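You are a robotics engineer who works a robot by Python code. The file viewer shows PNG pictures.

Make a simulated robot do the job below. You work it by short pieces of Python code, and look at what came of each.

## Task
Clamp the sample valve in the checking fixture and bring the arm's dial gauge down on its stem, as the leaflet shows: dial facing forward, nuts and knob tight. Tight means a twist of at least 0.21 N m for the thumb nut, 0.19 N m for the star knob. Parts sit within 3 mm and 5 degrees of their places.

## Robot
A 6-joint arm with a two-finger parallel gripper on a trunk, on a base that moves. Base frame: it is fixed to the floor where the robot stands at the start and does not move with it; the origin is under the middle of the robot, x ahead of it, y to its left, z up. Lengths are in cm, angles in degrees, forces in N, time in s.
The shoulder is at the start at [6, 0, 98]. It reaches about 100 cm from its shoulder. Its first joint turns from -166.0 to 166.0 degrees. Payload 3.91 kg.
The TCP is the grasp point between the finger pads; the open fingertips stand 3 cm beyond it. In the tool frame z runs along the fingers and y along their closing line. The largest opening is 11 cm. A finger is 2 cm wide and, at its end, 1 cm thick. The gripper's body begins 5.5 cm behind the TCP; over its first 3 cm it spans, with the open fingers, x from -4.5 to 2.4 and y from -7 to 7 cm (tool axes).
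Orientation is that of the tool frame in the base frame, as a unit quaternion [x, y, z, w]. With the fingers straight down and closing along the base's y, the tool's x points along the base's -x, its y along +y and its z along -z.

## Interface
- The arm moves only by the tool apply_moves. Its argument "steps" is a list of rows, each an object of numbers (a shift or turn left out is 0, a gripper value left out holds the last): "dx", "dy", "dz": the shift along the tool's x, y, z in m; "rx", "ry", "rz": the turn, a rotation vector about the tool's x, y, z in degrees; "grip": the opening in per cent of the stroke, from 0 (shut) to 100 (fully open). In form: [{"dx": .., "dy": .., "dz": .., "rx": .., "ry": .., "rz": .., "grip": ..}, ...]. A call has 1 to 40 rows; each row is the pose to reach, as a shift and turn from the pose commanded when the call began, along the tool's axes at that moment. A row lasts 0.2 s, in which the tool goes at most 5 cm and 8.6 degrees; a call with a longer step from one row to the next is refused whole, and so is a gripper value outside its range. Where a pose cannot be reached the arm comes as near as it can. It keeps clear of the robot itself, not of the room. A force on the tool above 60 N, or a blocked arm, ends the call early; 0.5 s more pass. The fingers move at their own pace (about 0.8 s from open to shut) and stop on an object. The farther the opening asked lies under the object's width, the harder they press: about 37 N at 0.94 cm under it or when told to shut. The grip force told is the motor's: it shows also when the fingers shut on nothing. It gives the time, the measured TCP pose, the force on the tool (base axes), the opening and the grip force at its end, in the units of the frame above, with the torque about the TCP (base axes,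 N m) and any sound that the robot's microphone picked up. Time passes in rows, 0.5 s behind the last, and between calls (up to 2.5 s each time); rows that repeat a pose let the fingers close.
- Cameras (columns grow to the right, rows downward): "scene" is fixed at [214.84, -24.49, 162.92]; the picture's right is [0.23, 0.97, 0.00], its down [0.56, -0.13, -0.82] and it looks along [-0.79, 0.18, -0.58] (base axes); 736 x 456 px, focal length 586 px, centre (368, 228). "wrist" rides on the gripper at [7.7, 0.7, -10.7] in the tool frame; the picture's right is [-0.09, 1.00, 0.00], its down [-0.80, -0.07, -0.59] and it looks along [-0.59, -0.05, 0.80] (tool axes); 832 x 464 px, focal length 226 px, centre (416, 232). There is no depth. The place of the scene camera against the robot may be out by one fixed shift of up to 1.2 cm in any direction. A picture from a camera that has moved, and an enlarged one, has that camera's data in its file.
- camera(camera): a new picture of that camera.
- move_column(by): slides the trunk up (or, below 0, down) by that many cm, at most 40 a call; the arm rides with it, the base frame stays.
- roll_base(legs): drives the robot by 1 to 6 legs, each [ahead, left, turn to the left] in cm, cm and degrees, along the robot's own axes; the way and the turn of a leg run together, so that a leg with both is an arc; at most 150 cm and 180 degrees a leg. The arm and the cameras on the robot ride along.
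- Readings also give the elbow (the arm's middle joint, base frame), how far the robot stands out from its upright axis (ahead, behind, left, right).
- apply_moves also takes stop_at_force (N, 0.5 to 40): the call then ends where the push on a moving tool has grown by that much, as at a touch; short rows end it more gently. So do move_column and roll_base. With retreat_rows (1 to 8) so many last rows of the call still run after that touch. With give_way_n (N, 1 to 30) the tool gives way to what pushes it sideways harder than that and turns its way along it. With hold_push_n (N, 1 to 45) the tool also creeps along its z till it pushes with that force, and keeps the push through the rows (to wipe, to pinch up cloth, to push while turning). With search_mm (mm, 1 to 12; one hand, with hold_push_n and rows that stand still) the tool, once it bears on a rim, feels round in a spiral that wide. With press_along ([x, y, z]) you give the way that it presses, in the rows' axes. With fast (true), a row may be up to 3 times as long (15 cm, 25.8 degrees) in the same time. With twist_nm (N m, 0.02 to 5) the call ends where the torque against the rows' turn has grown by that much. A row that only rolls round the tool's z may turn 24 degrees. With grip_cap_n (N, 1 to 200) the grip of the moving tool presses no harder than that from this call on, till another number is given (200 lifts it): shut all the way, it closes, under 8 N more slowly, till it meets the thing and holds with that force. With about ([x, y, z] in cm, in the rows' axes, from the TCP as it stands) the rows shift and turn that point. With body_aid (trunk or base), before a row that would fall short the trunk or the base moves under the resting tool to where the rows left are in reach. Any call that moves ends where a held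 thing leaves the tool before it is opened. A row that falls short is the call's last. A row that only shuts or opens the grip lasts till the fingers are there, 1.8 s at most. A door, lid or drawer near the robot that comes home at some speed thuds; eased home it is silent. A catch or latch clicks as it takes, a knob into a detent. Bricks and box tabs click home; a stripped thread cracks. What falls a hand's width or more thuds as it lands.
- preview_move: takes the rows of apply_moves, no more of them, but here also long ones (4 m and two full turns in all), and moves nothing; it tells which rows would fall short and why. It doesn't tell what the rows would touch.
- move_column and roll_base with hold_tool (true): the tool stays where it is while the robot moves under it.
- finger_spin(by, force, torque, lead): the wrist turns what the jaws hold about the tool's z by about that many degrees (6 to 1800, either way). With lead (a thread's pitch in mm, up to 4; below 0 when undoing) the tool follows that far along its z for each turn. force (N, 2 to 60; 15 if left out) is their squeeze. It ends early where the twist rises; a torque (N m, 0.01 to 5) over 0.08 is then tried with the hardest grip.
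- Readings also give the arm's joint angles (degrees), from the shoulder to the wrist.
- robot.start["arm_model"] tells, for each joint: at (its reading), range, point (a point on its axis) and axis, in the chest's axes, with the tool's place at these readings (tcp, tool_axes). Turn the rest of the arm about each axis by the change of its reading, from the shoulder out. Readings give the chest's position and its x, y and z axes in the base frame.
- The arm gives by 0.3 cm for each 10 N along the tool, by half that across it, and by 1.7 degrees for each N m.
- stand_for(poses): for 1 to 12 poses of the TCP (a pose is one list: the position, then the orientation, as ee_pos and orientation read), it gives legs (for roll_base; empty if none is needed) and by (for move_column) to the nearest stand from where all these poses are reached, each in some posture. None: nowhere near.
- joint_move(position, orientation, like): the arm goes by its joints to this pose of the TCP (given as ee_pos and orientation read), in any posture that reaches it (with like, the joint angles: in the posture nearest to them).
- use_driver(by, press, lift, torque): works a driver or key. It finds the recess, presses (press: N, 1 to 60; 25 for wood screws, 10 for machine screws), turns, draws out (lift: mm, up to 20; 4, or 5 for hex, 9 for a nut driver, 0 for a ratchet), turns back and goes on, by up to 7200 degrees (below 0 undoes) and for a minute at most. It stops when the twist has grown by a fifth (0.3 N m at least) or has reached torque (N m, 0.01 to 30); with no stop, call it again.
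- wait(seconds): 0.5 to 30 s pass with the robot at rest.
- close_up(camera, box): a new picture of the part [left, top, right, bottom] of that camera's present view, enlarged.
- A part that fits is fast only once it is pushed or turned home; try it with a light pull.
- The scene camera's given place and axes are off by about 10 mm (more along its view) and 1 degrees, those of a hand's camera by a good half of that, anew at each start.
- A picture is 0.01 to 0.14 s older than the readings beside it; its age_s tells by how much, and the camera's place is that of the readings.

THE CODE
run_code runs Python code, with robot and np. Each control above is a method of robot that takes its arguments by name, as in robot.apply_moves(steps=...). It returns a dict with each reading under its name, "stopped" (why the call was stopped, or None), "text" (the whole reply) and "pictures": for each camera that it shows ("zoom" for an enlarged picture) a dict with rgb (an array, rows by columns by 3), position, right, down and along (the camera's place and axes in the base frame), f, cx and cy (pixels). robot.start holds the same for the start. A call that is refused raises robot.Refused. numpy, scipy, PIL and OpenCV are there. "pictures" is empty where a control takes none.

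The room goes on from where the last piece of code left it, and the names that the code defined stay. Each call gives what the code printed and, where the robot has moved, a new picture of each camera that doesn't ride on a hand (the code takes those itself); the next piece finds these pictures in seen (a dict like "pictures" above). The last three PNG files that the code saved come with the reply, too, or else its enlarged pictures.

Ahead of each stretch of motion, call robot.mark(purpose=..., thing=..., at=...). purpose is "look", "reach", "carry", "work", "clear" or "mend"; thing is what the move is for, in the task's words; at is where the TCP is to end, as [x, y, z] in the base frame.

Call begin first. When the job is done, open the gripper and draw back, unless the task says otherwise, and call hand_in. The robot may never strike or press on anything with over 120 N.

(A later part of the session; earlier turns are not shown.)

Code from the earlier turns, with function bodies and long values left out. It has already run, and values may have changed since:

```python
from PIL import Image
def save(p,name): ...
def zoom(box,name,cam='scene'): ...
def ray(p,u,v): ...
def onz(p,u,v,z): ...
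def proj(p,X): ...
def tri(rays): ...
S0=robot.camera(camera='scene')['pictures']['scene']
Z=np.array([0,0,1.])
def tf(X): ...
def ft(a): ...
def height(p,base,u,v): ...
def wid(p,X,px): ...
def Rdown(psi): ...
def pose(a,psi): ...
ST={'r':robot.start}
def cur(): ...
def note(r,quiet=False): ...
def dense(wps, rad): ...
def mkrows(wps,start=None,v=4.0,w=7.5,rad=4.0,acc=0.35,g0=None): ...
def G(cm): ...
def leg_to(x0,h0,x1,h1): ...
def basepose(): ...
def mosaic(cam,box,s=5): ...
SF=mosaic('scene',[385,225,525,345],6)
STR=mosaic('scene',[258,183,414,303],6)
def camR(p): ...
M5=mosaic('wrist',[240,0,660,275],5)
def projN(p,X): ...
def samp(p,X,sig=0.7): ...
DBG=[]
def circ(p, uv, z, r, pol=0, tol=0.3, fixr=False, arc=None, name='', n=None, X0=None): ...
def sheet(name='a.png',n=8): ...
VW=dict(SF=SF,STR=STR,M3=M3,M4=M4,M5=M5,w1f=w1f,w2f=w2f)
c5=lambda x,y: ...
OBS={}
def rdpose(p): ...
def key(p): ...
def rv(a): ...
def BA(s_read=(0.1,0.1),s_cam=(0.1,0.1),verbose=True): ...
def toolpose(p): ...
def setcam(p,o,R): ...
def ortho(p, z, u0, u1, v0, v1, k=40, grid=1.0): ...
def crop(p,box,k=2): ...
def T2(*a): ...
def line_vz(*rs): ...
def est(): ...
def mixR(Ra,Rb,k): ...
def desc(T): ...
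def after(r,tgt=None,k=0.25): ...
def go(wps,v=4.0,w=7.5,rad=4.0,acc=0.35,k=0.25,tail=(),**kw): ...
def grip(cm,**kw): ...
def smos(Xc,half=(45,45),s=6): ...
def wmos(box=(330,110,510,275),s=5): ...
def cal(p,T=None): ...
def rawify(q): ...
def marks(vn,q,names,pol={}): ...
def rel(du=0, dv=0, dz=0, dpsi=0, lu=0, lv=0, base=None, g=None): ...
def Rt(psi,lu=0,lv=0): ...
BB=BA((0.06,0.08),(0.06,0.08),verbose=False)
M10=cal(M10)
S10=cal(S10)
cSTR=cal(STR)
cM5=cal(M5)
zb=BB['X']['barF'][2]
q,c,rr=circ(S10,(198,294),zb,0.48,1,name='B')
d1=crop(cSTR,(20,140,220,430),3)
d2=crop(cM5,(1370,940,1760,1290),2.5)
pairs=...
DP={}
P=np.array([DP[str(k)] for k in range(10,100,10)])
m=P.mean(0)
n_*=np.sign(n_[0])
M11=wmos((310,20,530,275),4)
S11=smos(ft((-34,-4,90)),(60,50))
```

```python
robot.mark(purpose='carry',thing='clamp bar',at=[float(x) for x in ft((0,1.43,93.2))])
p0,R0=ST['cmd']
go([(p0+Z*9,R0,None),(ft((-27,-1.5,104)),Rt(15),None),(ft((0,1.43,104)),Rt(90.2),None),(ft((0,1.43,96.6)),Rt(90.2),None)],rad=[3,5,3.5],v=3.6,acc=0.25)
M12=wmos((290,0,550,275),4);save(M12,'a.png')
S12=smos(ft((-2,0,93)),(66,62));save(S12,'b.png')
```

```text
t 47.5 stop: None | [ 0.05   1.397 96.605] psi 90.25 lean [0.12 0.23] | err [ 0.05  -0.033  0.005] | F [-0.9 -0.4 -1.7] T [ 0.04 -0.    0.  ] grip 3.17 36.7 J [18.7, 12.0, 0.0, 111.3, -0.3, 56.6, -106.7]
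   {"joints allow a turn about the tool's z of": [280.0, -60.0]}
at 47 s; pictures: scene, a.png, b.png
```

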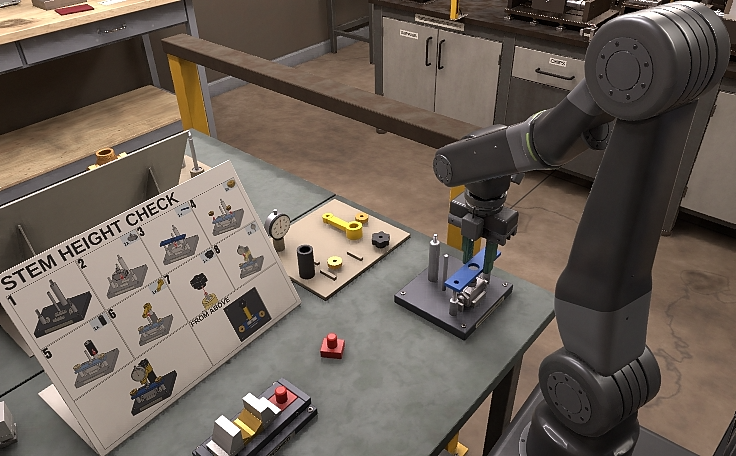

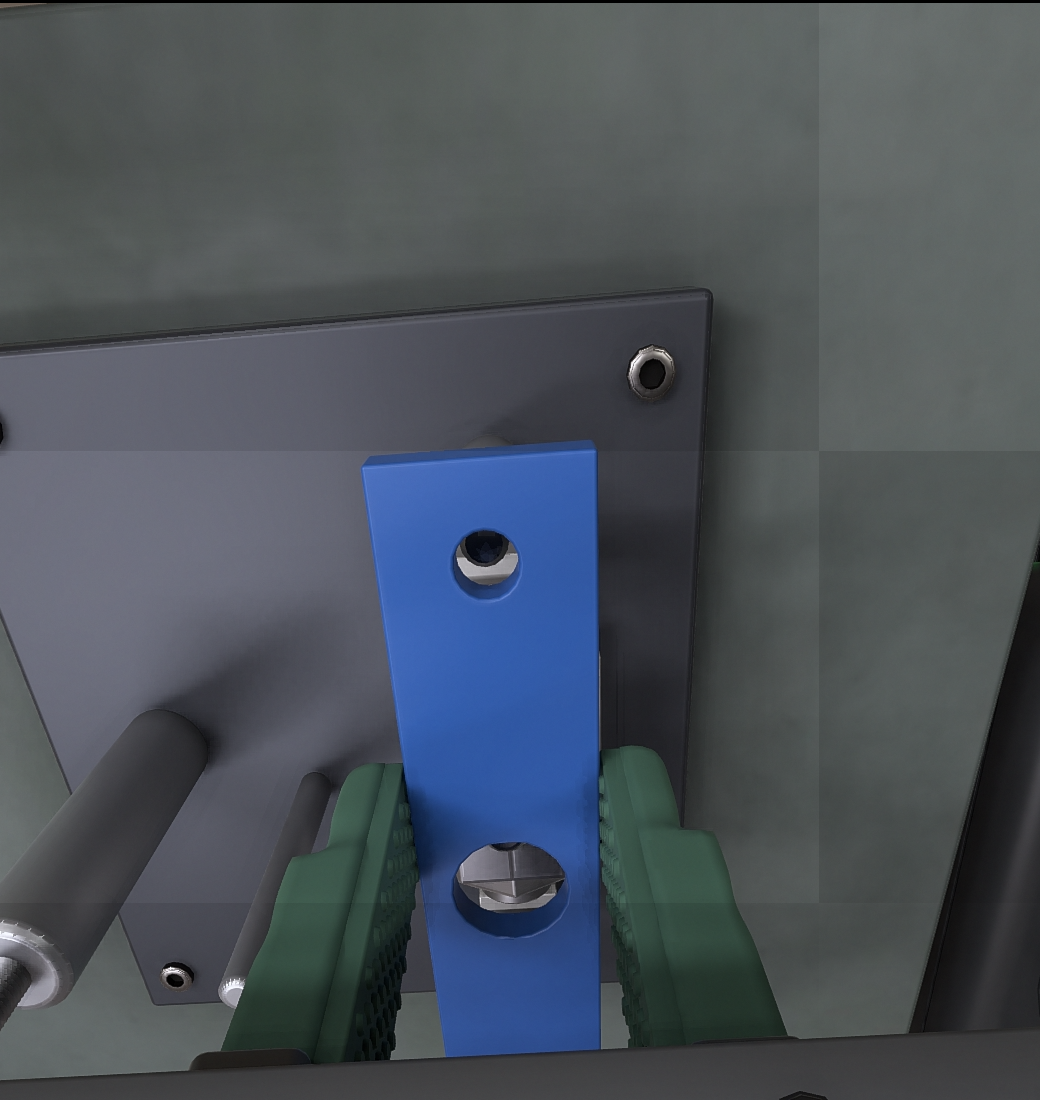

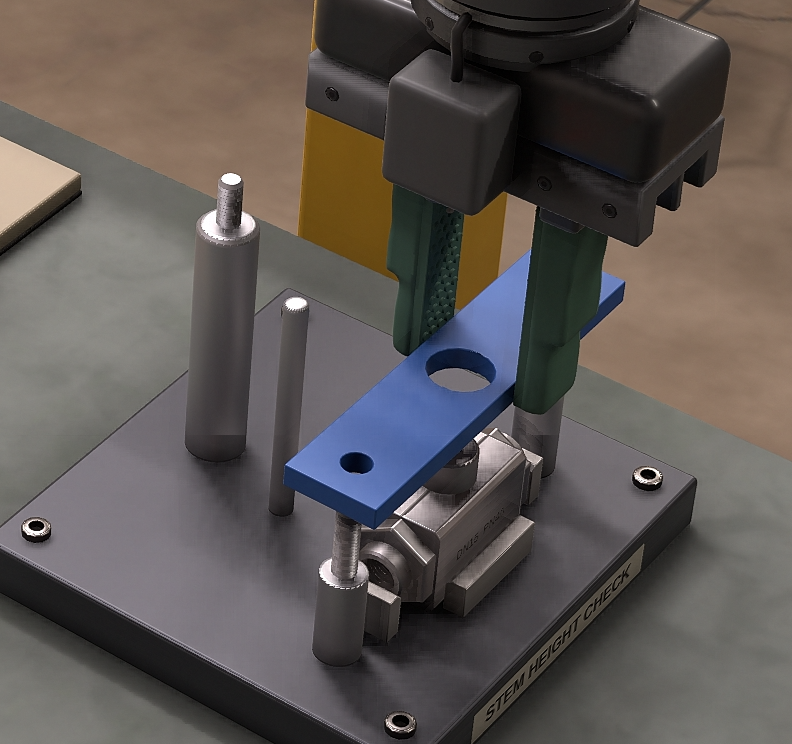

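```python
M12=wmos((255,60,500,275),5)
marks('M12',M12,['sFR','sBL','sBR'])
VW['S12']=S12['raw']
OBS[('M12','b12C')]=circ(M12,proj(M12,ft((0.05,0,94.2))),94.2,1.04,0,tol=0.15,name='C')[0]
OBS[('S12','b12C')]=circ(S12,(460,370),94.2,1.04,0,tol=0.12,name='C')[0]
BB=BA((0.06,0.08),(0.06,0.08),verbose=False)
M12=cal(M12);S12=cal(S12);print(desc(M12['T']))
zb=BB['X']['b12C'][2];print('C',tf(BB['X']['b12C']))
q,c,rr=circ(M12,proj(M12,ft((0.05,5.6,zb))),zb,0.48,0,tol=0.15,name='R');print('R',tf(c),rr)
q,c,rr=circ(S12,(357,462),zb,0.48,1,name='L');print('L',tf(c),rr)
for n in('studL','studR'): print(n,tf(BB['X'][n]))
sheet('a.png',8)
```

```text
sFR off [ 0.012 -0.021] r 0.255
sBL off [-0.004  0.025] r 0.253
sBR off [0.013 0.01 ] r 0.253
cost 44.67543717476508 he [ 0.041 -0.072 -0.47   0.229  0.035 -0.809] +- [0.024 0.013 0.103 0.04  0.051 0.047] 
 scene [ 0.258  0.802 -1.433 -0.965  0.37  -0.375] fg [-0.042  0.068  0.007] fs [ 0. -0.]
[ 0.054  1.408 96.611] psi 90.31 lean [0.1  0.22]
C [ 0.053  0.072 94.285]
R [ 0.068  5.668 94.285] 0.48054138709811556
L [ 0.048 -5.508 94.285] 0.4849465425721894
studL [-0.006 -5.591 92.665]
studR [-0.004  5.61  92.671]
at 47 s; pictures: a.png
```

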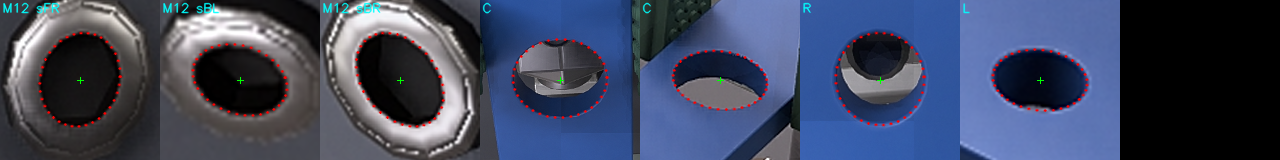

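```python
r=go([rel(-0.05,-0.05,-0.4,0.05),rel(-0.05,-0.05,-3.75,0.05)],v=0.42,rad=0.2,stop_at_force=9)
S13=smos(ft((-2,0,93)),(66,62));save(S13,'b.png')
q,c,rr=circ(S13,proj(S13,ft((0,-5.6,90.85))),90.85,0.48,0,name='L');print('L',tf(c),rr);DBG.clear()
```

```text
t 50.4 stop: stopped in row 11: the force on the tool changed by as much as was asked; the commanded pose now lies on the row's line, as far along as the tool got | [-0.003  1.419 93.201] psi 90.18 lean [-0.12  0.3 ] | err [0.035 0.048 0.35 ] | F [-0.1 -0.6 -0.9] T [ 0.04 -0.   -0.01] grip 3.17 37.3 J [18.6, 16.0, 0.0, 114.1, -0.3, 49.7, -106.4]
   {"joints allow a turn about the tool's z of": [280.0, -60.0], 'stopped in row 11': "the force on the tool changed by as much as was asked; the commanded pose now lies on the row's line, as far along as the tool got"}
L [-0.017 -5.572 90.85 ] 0.4012360993291594
at 50 s; pictures: scene, b.png
```

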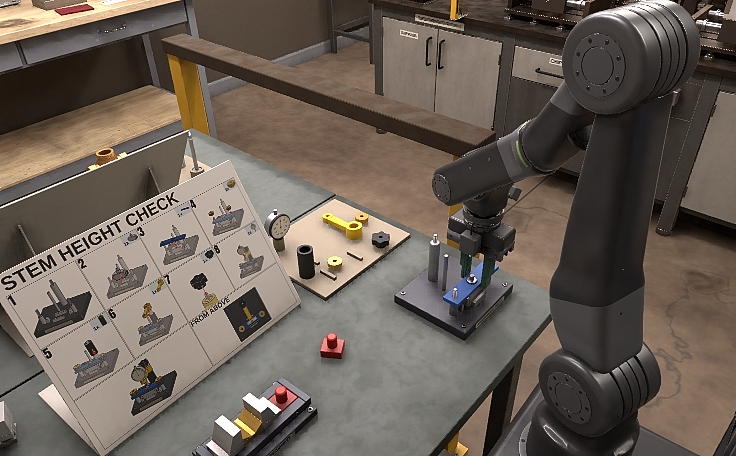

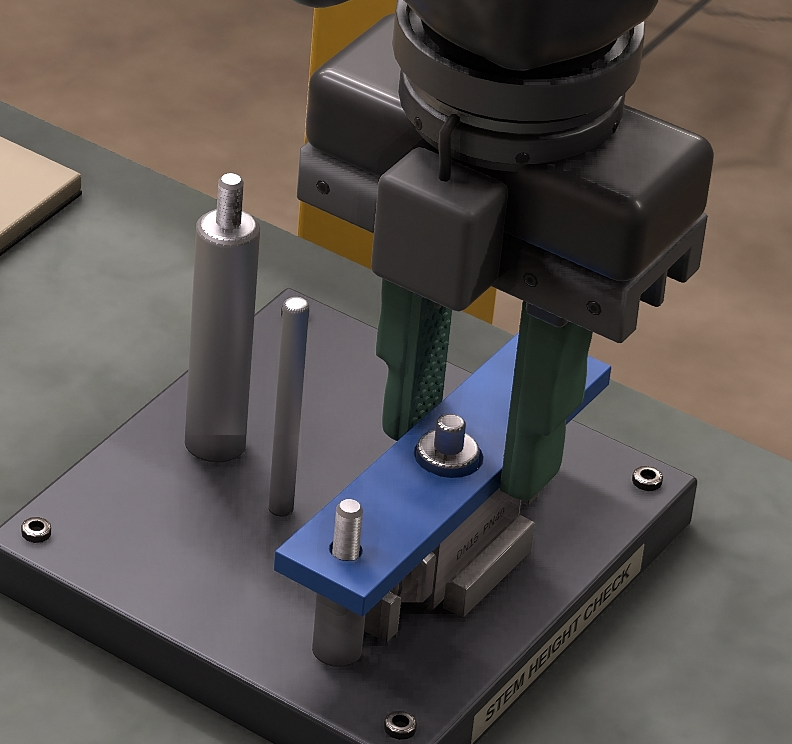

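```python
cSF=cal(SF)
for n,uv,b in [('shL',(416,452),(0,-5.6)),('shR',(613,267),(0,5.6)),('colsh',(300,106),(-8.53,0))]:
    print(n,tf(height(cSF,ft((b[0],b[1],0)),*uv)))
robot.mark(purpose='clear',thing='clamp bar',at=[float(x) for x in ft((0,1.4,103))])
grip(4.4)
N2=BB['X']['nut2'].copy();print(tf(N2))
robot.mark(purpose='reach',thing='thumb nut',at=[float(x) for x in N2+Z*1.85])
p0,R0=ST['cmd']
go([(p0+Z*6,R0,None),(ft((-1,1,103.5)),Rt(90),None),(ft((-26.84,-8.53,102)),Rt(90),G(4.3)),(N2+Z*5.0,Rt(90),None)],rad=[1,3,5],v=4,acc=0.25)
M14=wmos((320,20,520,275),4);save(M14,'a.png')
S14=smos(N2+Z*4,(60,50));save(S14,'b.png')
Image.fromarray(ortho(M14,N2[2],-32,-22,-13.5,-3.5,k=60)).save('c.png')
```

```text
shL [ 0.003 -5.598 90.061]
shR [-0.019  5.59  90.094]
colsh [-8.522  0.005 95.684]
t 51.7 stop: None | [-0.086  1.391 93.045] psi 90.19 lean [-0.06  0.27] | err [-0.084 -0.029 -0.157] | F [ 0.   0.4 -0.1] T [ 0.04  0.01 -0.01] grip 4.39 0.2 J [18.6, 16.1, 0.0, 114.1, -0.3, 49.6, -106.4]
   {'mean force': [0.01, 0.01, 0.07], "joints allow a turn about the tool's z of": [280.0, -60.0]}
[-26.852  -8.533  87.348]
t 55.2 stop: None | [-26.96   -8.684  92.177] psi 90.21 lean [ 0.25 -0.08] | err [-0.108 -0.151 -0.171] | F [-0.5 -0.3 -0.1] T [ 0.01  0.03 -0.01] grip 4.39 0.1 J [0.8, 42.1, 0.0, 74.4, 0.1, 63.6, -88.9]
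   {"joints allow a turn about the tool's z of": [260.0, -80.0]}
at 55 s; pictures: scene, a.png, b.png, c.png
```

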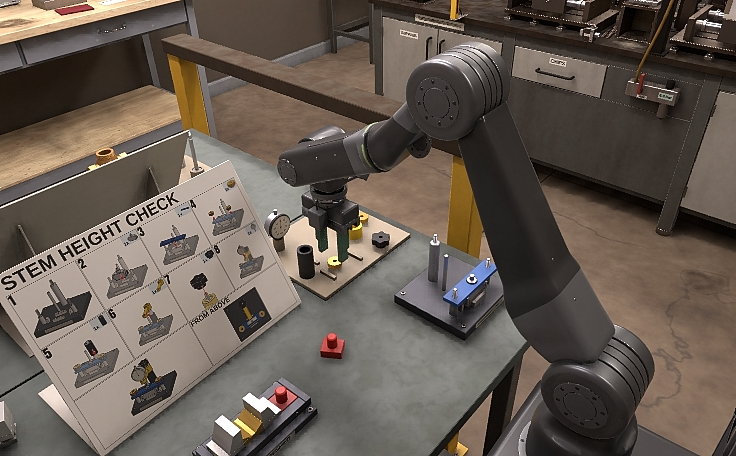

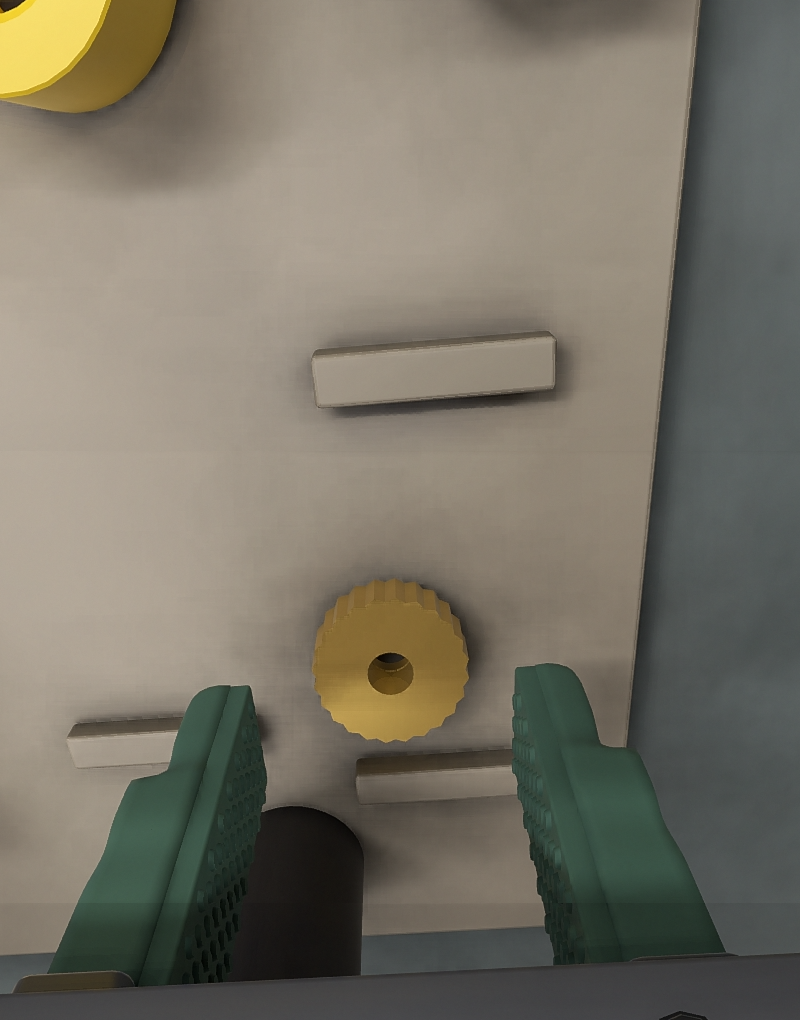

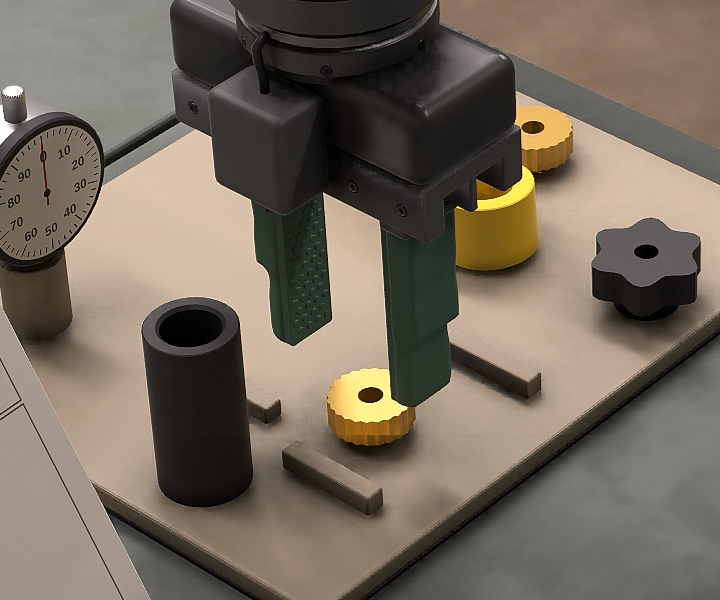

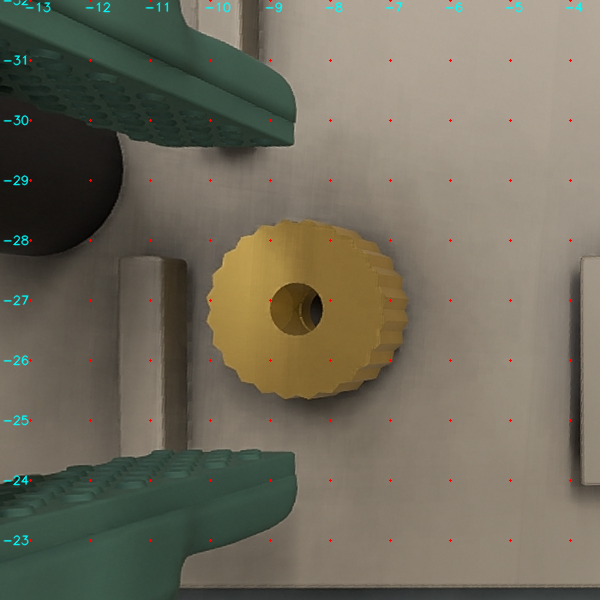

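```python
go([(ft((-26.84,-8.53,91.0)),Rt(90),G(3.8)),(ft((-26.84,-8.53,89.27)),Rt(90),None)],rad=0.5,v=1.3,tail=[G(1.8)])
M15=wmos((340,130,500,275),5);save(M15,'a.png')
q,c,rr=circ(M15,proj(M15,N2),N2[2],0.43,0,name='n');t,R=M15['T'];print('nut in tool',R.T@(c-t),rr);sheet('b.png',2)
```

```text
t 58.0 stop: None | [-26.932  -8.582  89.055] psi 89.62 lean [ 0.42 -0.12] | err [-0.092 -0.052 -0.215] | F [-0.4 -0.3 -0.6] T [ 0.    0.   -0.02] grip 2.85 37.1 J [0.9, 44.5, 0.0, 75.8, 0.1, 59.9, -88.5]
   {"joints allow a turn about the tool's z of": [260.0, -80.0]}
nut in tool [ 0.005 -0.005  1.707] 0.44098873439516434
at 58 s; pictures: scene, a.png, b.png
```

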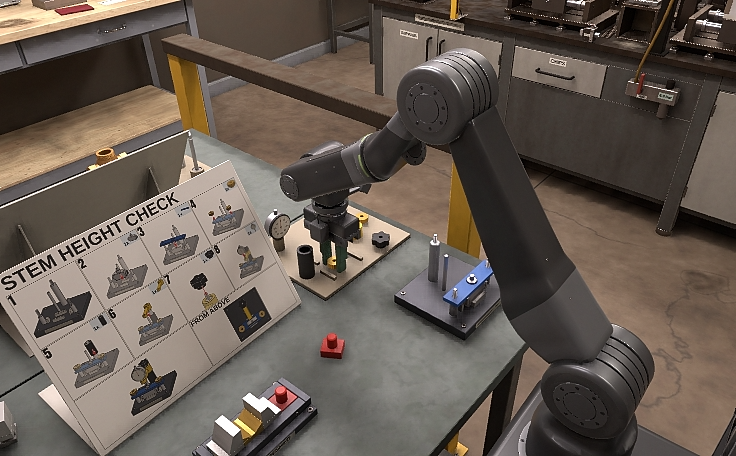

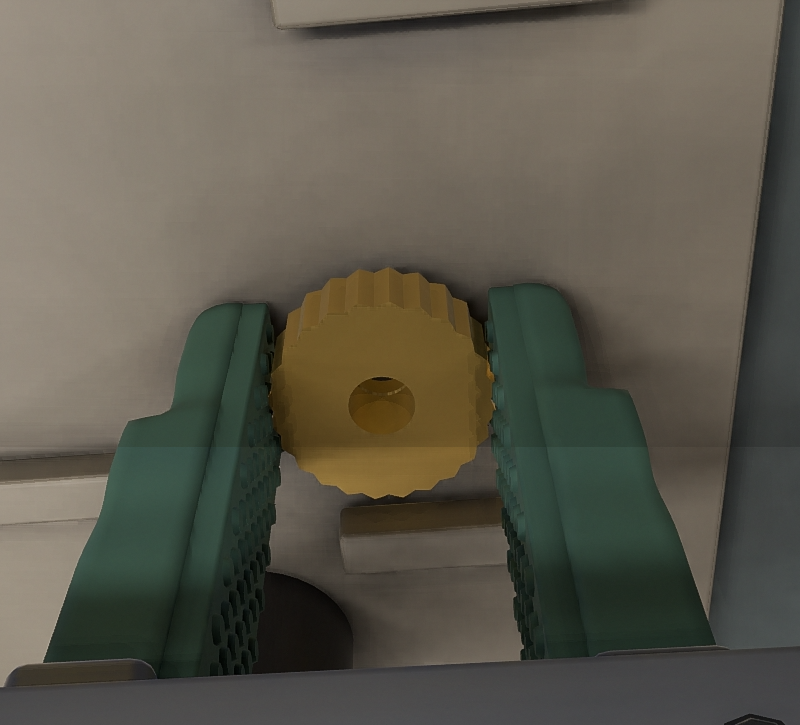

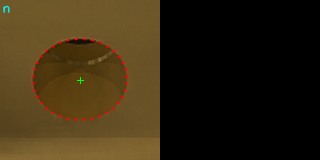

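```python
SL_=BB['X']['studL'].copy();SR_=BB['X']['studR'].copy()
robot.mark(purpose='carry',thing='thumb nut',at=[float(x) for x in SL_+Z*3.1])
p0,R0=ST['cmd']
go([(p0+Z*9.5,R0,None),(SL_+Z*8.5,Rt(90),None),(SL_+Z*3.85,Rt(90),None)],rad=[6,3.5],v=3.6,acc=0.25)
M16=wmos((290,20,520,275),5);save(M16,'a.png')
S16=smos(ft((-2,-2,93)),(62,62));save(S16,'b.png')
```

```text
t 61.9 stop: None | [ 0.049 -5.595 96.495] psi 90.16 lean [ 0.07 -0.11] | err [ 0.055 -0.005 -0.02 ] | F [-0.2  0.1  0.1] T [0.01 0.   0.  ] grip 2.85 36.8 J [5.8, 8.9, 0.0, 115.1, 0.1, 56.0, -93.8]
   {"joints allow a turn about the tool's z of": [260.0, -70.0]}
at 62 s; pictures: scene, a.png, b.png
```

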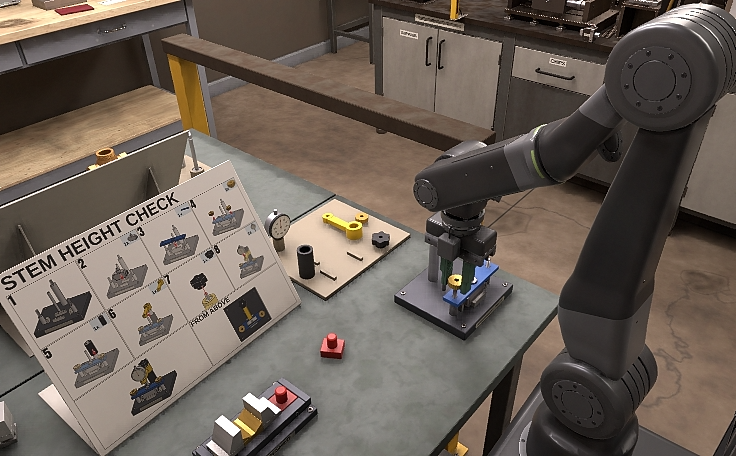

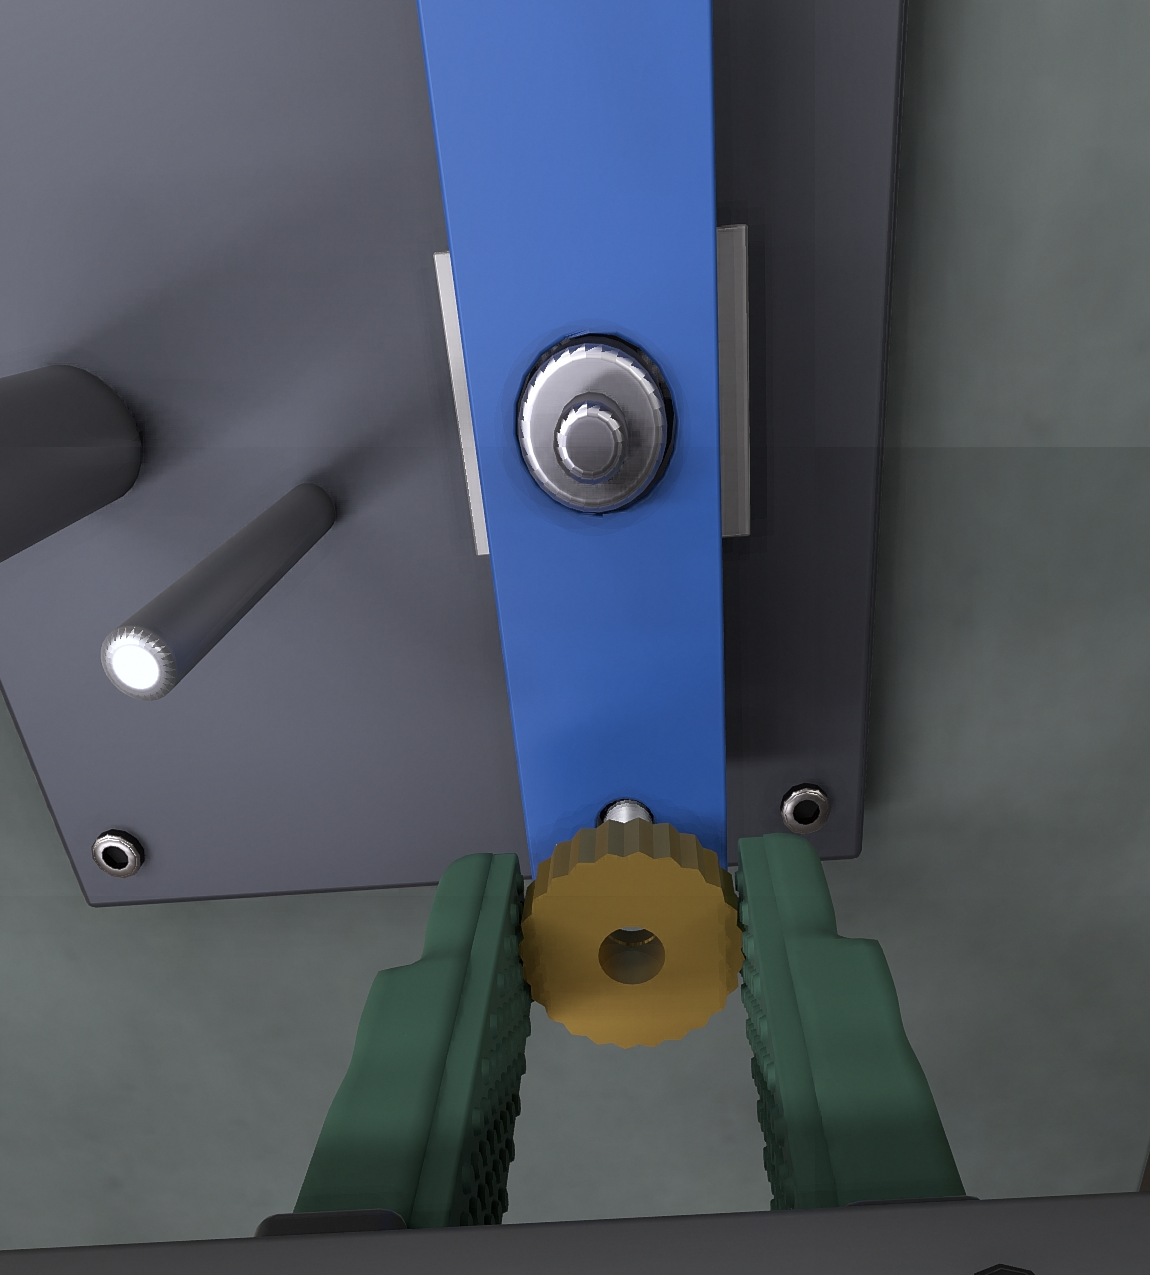

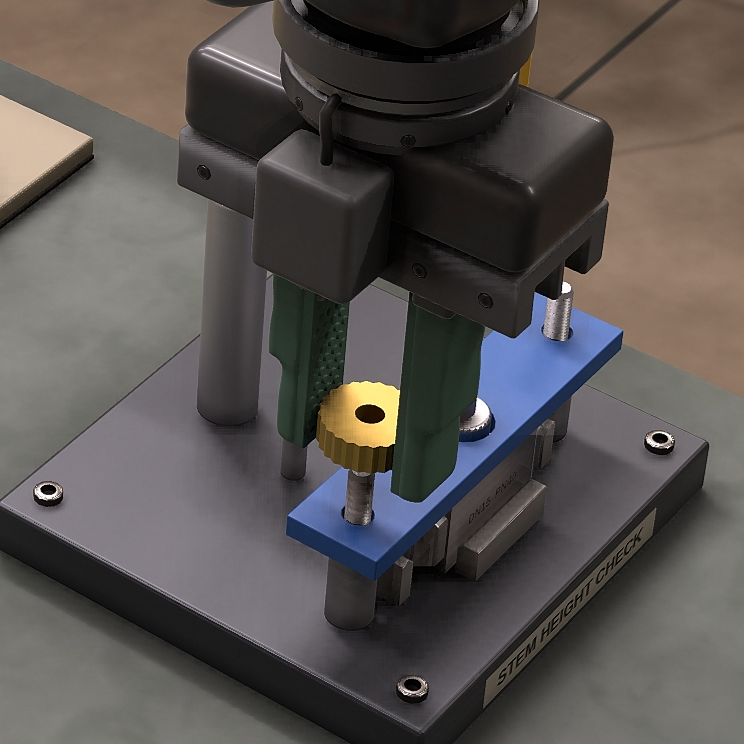

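```python
def locate(tag,M,S,lm,feats,pol={}):
    # feats: name -> (approx 3D, r, polarity wrist, polarity scene)
    global BB
    marks('M'+tag,M,lm,pol);VW['S'+tag]=S['raw']
    for n,(X0,r_,pw,ps) in feats.items():
        for vn,p,pl in(('M'+tag,M,pw),('S'+tag,S,ps)):
            q=proj(p,X0)
            for tl in (0.35 if r_<0.7 else 0.15,0.2 if r_<0.7 else 0.08):
                q=circ(p,q,X0[2],r_,pl,tol=tl,name=vn+n)[0]
            DBG.pop(-2);OBS[(vn,n+tag)]=q
    BB=BA((0.06,0.08),(0.06,0.08),verbose=False)
    print('tool',desc(cal(M)['T']),'cmd',desc(ST['cmd']))
    for n in feats: print(n,tf(BB['X'][n+tag]))
    print([(v,f,e.round(1)) for v,f,e in BB['det'] if v[1:]==tag])
    sheet('c.png',8)
locate('16',M16,S16,['sFL','sBL','pin'],{'nut':(ft((0.05,-5.6,94.79)),0.44,1,1)})
print(tf(BB['X']['studL']))
```

```text
sFL off [-0.008 -0.029] r 0.255
sBL off [-0.061 -0.025] r 0.252
pin off [-0.044  0.014] r 0.281
cost 48.841946224512064 he [ 0.036 -0.073 -0.464  0.225  0.041 -0.808] +- [0.023 0.013 0.103 0.039 0.049 0.047] 
 scene [ 0.228  0.825 -1.416 -0.974  0.356 -0.37 ] fg [-0.043  0.066  0.007] fs [ 0. -0.]
tool [ 0.069 -5.605 96.449] psi 90.16 lean [ 0.08 -0.09] cmd [ 0.007 -5.592 96.51 ] psi 90.04 lean [ 0.02 -0.03]
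nut [ 0.07  -5.55  94.833]
[('M16', 'sFL', array([-0.1, -0.1])), ('M16', 'sBL', array([ 0.1, -0.3])), ('M16', 'pin', array([0. , 0.7])), ('M16', 'nut16', array([ 0., -0.])), ('S16', 'nut16', array([-0.1, -0. ]))]
[-0.008 -5.591 92.672]
at 62 s; pictures: c.png
```

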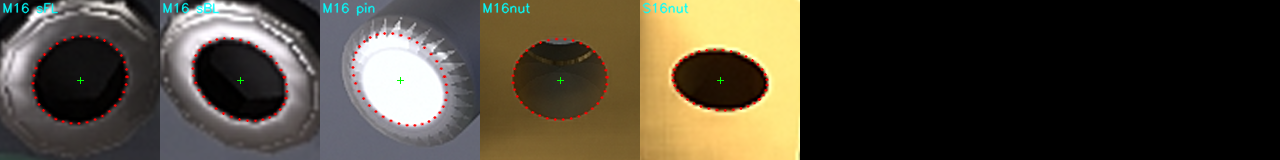

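```python
r=go([rel(-0.06,-0.02,-0.25),rel(-0.06,-0.02,-1.5)],v=0.2,rad=0.1,stop_at_force=4)
def nutz(b,z0,r_=0.44,pol=1,show=None):
    S=smos(ft((b[0],b[1],z0)),(40,40))
    best=None
    q=proj(S,ft((b[0],b[1],z0)))
    for tl in(0.5,0.3): q,c,rr=circ(S,q,z0,r_,pol,tol=tl,name='top')
    DBG.clear();h=tf(height(S,ft((b[0],b[1],0)),*q));print('top',h,'r %.2f'%rr)
    if show: save(S,show)
    return h
nutz((0,-5.6),est()[0][2]-1.63,show='a.png')
```

```text
t 64.0 stop: stopped in row 8: the force on the tool changed by as much as was asked; the commanded pose now lies on the row's line, as far along as the tool got | [-0.034 -5.634 95.575] psi 90.17 lean [ 0.07 -0.15] | err [ 0.018 -0.022  0.565] | F [ 0.2 -0.5 -0.3] T [-0.05 -0.01 -0.01] grip 2.85 36.5 J [5.8, 10.1, 0.0, 115.6, 0.2, 54.4, -93.9]
   {"joints allow a turn about the tool's z of": [260.0, -80.0], 'stopped in row 8': "the force on the tool changed by as much as was asked; the commanded pose now lies on the row's line, as far along as the tool got"}
top [-0.009 -5.605 94.063] r 0.43
at 64 s; pictures: scene, a.png
```

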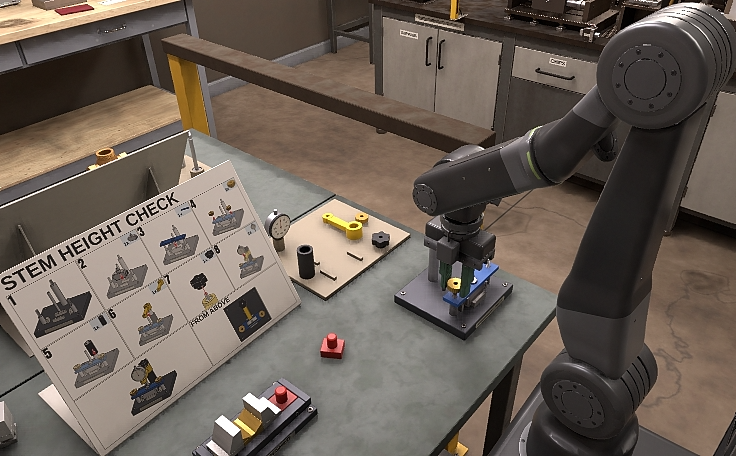

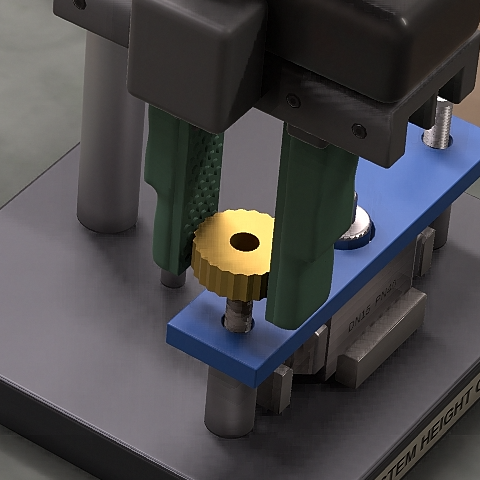

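```python
robot.mark(purpose='work',thing='thumb nut',at=[float(x) for x in ft((0,-5.6,94.0))])
rows=[{'rz':float(a)} for a in [8,24,48,72,96,120,144,168,192,216,232,240]]
r=after(robot.apply_moves(steps=rows,hold_push_n=4,twist_nm=0.15));print(r['text'])
nutz((0,-5.6),93.95,show='a.png')
```

```text
t 67.1 stop: None | [-0.07  -5.623 94.419] psi -150.18 lean [ 0.51 -0.02] | err None | F [4.6 3.2 3. ] T [ 0.01 -0.05  0.05] grip 2.83 37.4 J [5.7, 11.6, 0.0, 116.5, 0.0, 52.4, 146.8]
   {"joints allow a turn about the tool's z of": [20.0, -320.0]}
time_s: 67.1
ee_pos: [142.16, 8.32, 94.4]
orientation: [-0.543, 0.84, 0.0, 0.005]
contact_force: [1.8, 5.3, 3.0]
wrist_torque: [0.04, -0.03, 0.05]
grip_width: 2.83
finger_force: 37.4
joint angles: [5.7, 11.6, 0.0, 116.5, 0.0, 52.4, 146.8]
elbow: [166.6, 16.05, 141.01]
joints allow a turn about the tool's z of: [20.0, -320.0]
trunk travel left (down, up): [-39.5, 14.5]
robot x, y, heading: [174.59, 21.59, -142.0]
stands out: [43.9, 28.0, 28.0, 28.0]
chest position: [174.76, 21.95, 97.96]
chest axes: [[-0.787, -0.6169, 0.0004], [0.6169, -0.787, 0.0005], [0.0, 0.0006, 1.0]]
top [ 0.016 -5.591 93.846] r 0.46
at 67 s; pictures: scene, a.png
```

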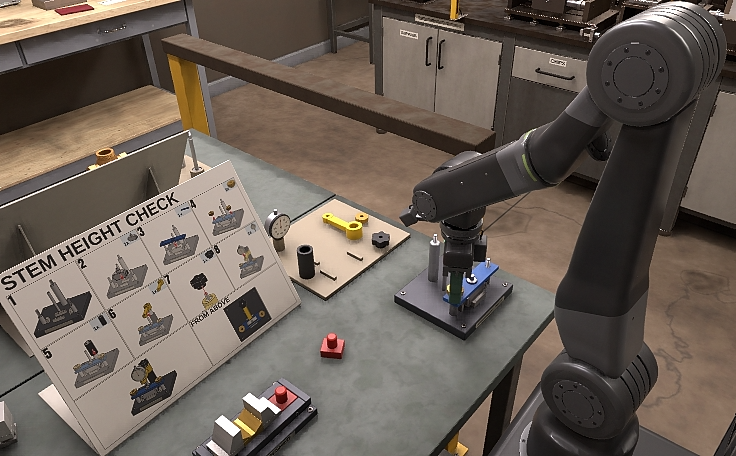

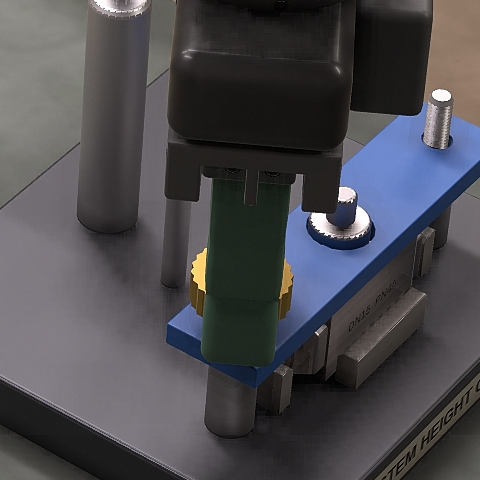

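```python
M17=wmos((340,130,500,275),5);save(M17,'a.png')
t,R=M17['T']
q,c,rr=circ(M17,(382,405),t[2]-1.65,0.44,0,name='n');print(q,'nut in tool',R.T@(c-t),rr);sheet('b.png',2)
S17=smos(ft((0,-5.6,93)),(25,25));save(crop(S17,(0,0,300,300),3),'c.png')
```

```text
[381.743 409.253] nut in tool [-0.008 -0.006  1.65 ] 0.4224791399063011
at 67 s; pictures: a.png, b.png, c.png
```

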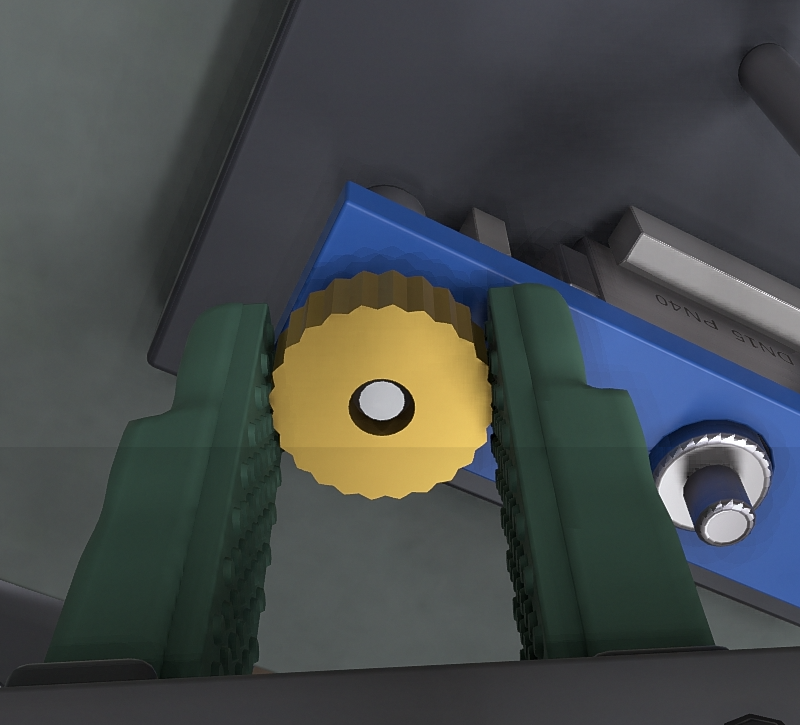

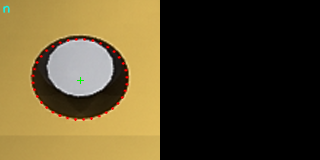

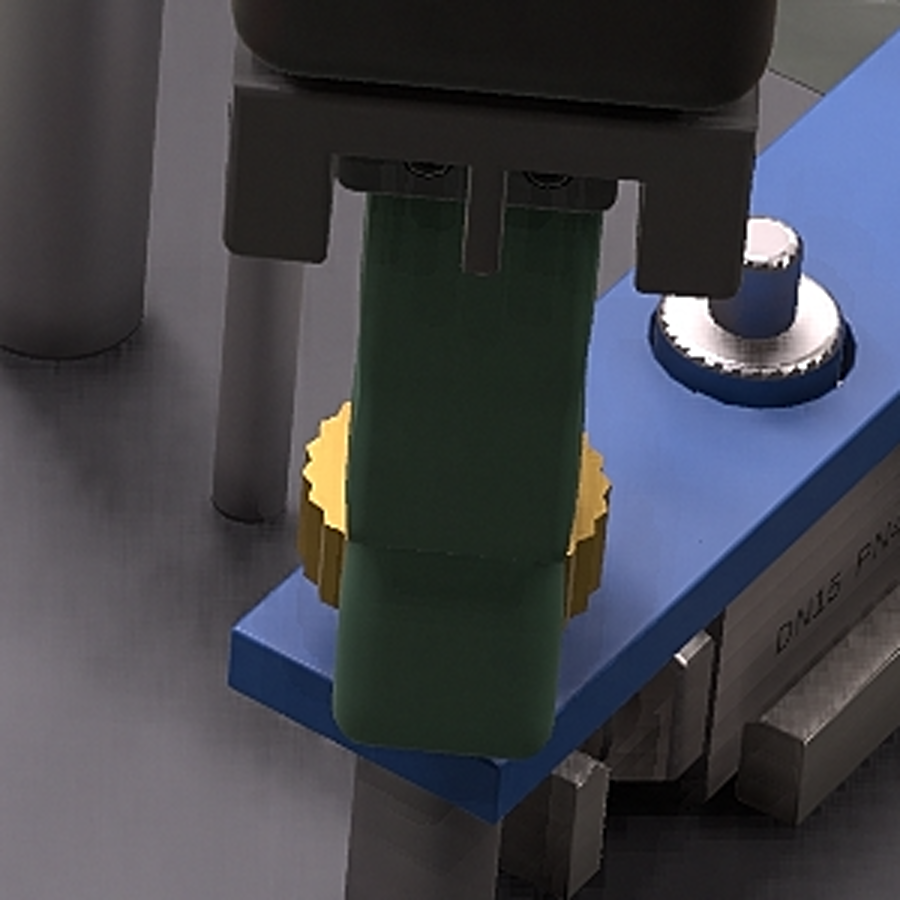

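```python
go([rel(0.06,0.04,0)],k=0)
r=after(robot.finger_spin(by=1500,force=15,torque=0.32,lead=1.25));print(r['text'])
M18=wmos((320,110,520,275),5);save(M18,'a.png')
S18=smos(ft((0,-3,93)),(40,40));save(crop(S18,(0,0,480,480),2),'b.png')
```

```text
t 67.4 stop: None | [-0.068 -5.621 94.418] psi -150.28 lean [ 0.44 -0.02] | err [-0.058 -0.038 -0.001] | F [2.  2.  3.2] T [ 0.04 -0.03  0.  ] grip 2.83 37.2 J [5.7, 11.6, 0.0, 116.5, 0.0, 52.4, 146.8]
   {"joints allow a turn about the tool's z of": [20.0, -320.0]}
t 134.7 stop: None | [-0.127 -5.517 94.035] psi -150.82 lean [-0.24 -0.09] | err None | F [-0.3  0.2  0.2] T [ 0.02 -0.    0.  ] grip 4.47 0.2 J [5.9, 11.7, 0.0, 117.1, 0.2, 50.8, 147.1]
   {'mean force': [0.42, -0.09, -0.65], 'fingers rolled': 1080.0, 'strokes': 7}
time_s: 134.7
ee_pos: [142.01, 8.25, 94.1]
orientation: [-0.538, 0.843, -0.001, -0.002]
contact_force: [-0.4, 0.0, 0.2]
mean force: [0.42, -0.09, -0.65]
wrist_torque: [0.02, 0.01, 0.0]
grip_width: 4.47
finger_force: 0.2
joint angles: [5.9, 11.7, 0.0, 117.1, 0.2, 50.8, 147.1]
elbow: [166.59, 16.0, 140.92]
trunk travel left (down, up): [-39.5, 14.5]
robot x, y, heading: [174.59, 21.59, -142.0]
stands out: [43.8, 28.0, 28.0, 28.0]
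chest position: [174.71, 21.95, 97.96]
chest axes: [[-0.787, -0.617, -0.0002], [0.617, -0.787, 0.0002], [-0.0003, 0.0, 1.0]]
fingers rolled: 1080.0
strokes: 7
at 135 s; pictures: scene, a.png, b.png
```

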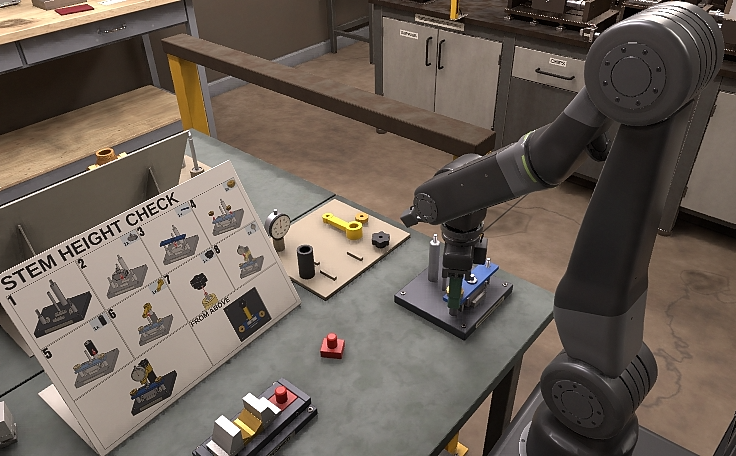

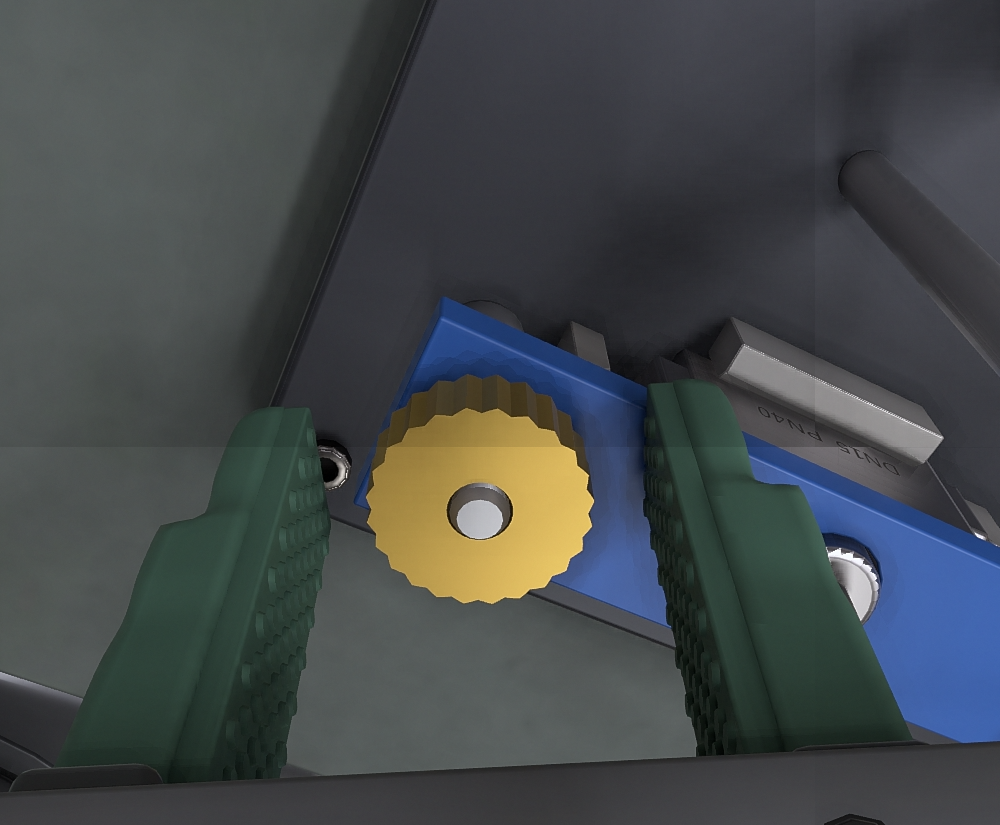

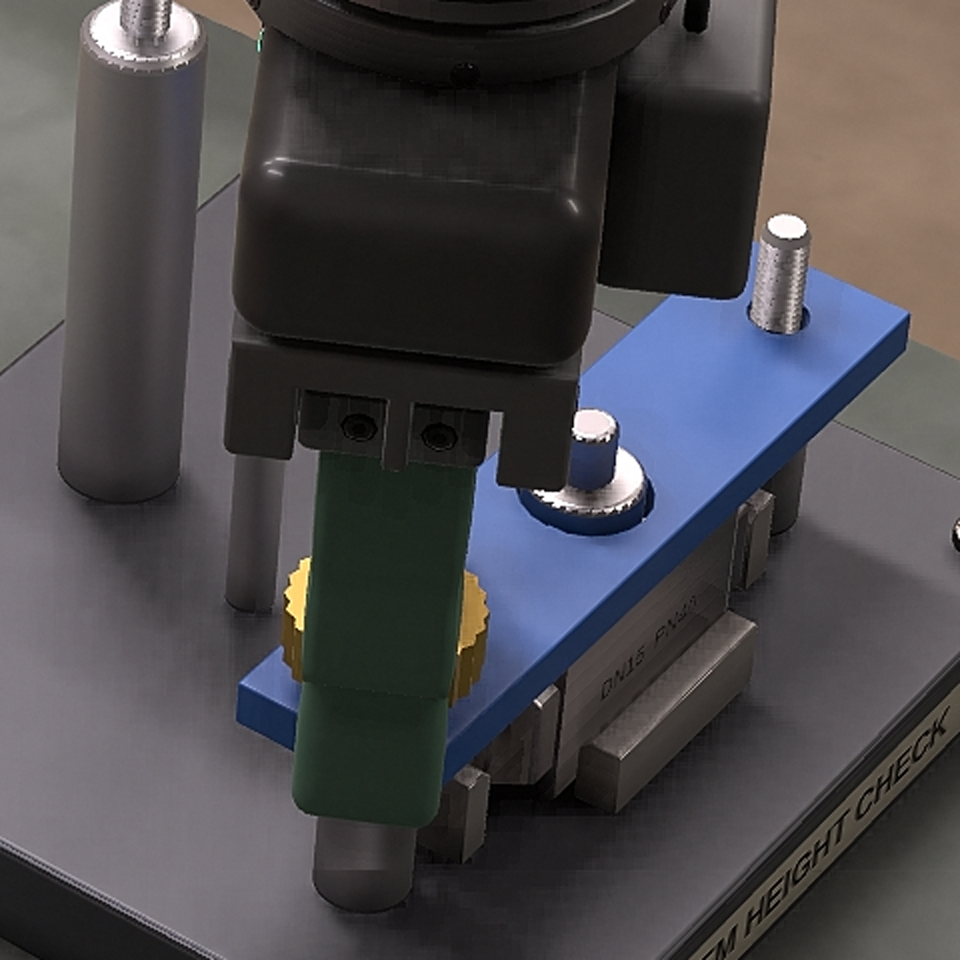

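```python
marks('M18',M18,[]);
qs,c,rr=circ(M18,(480,519),92.67,0.3,-1,name='stud');print('stud',tf(c),rr);off=c-BB['X']['studL']
qn,c,rr=circ(M18,(480,511),92.45,0.44,1,name='hole',arc=[(0,360)],tol=0.15);print(tf(c),rr,'nut top',tf(height(M18,BB['X']['studL']+off,*qn)))
sheet('a.png',2)
r=after(robot.finger_spin(by=720,force=15,torque=0.32,lead=1.25));print(r['text'])
M19=wmos((320,110,520,275),5);save(M19,'b.png')
```

```text
stud [-0.126 -5.548 92.67 ] 0.2959068046404256
[-0.115 -5.543 92.45 ] 0.43607409102769756 nut top [-0.126 -5.548 92.469]
t 163.9 stop: the grip shut on nothing | [ 0.891 -6.861 93.795] psi -56.00 lean [ 1.11 -2.76] | err None | F [ 7.5 -6.3 -0.9] T [-0.17 -0.25 -0.02] grip 2.71 7.9 J [5.6, 11.6, 0.0, 117.4, 3.5, 52.4, 50.4]
   {'mean force': [5.01, -4.91, 0.18], 'fingers rolled': 180.0, 'strokes': 2}
time_s: 163.9
ee_pos: [143.76, 7.83, 93.8]
orientation: [0.984, -0.174, 0.024, 0.01]
contact_force: [9.8, -0.7, -0.9]
mean force: [5.01, -4.91, 0.18]
wrist_torque: [0.01, -0.3, -0.02]
grip_width: 2.71
finger_force: 7.9
joint angles: [5.6, 11.6, 0.0, 117.4, 3.5, 52.4, 50.4]
elbow: [166.91, 16.09, 140.86]
trunk travel left (down, up): [-39.5, 14.5]
robot x, y, heading: [174.6, 21.59, -142.0]
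stands out: [39.4, 28.0, 28.0, 28.0]
chest position: [174.87, 21.81, 97.9]
chest axes: [[-0.7869, -0.6171, 0.0005], [0.6171, -0.7869, -0.0008], [0.0008, -0.0003, 1.0]]
fingers rolled: 180.0
strokes: 2
stopped: the grip shut on nothing
at 164 s; pictures: scene, a.png, b.png
```

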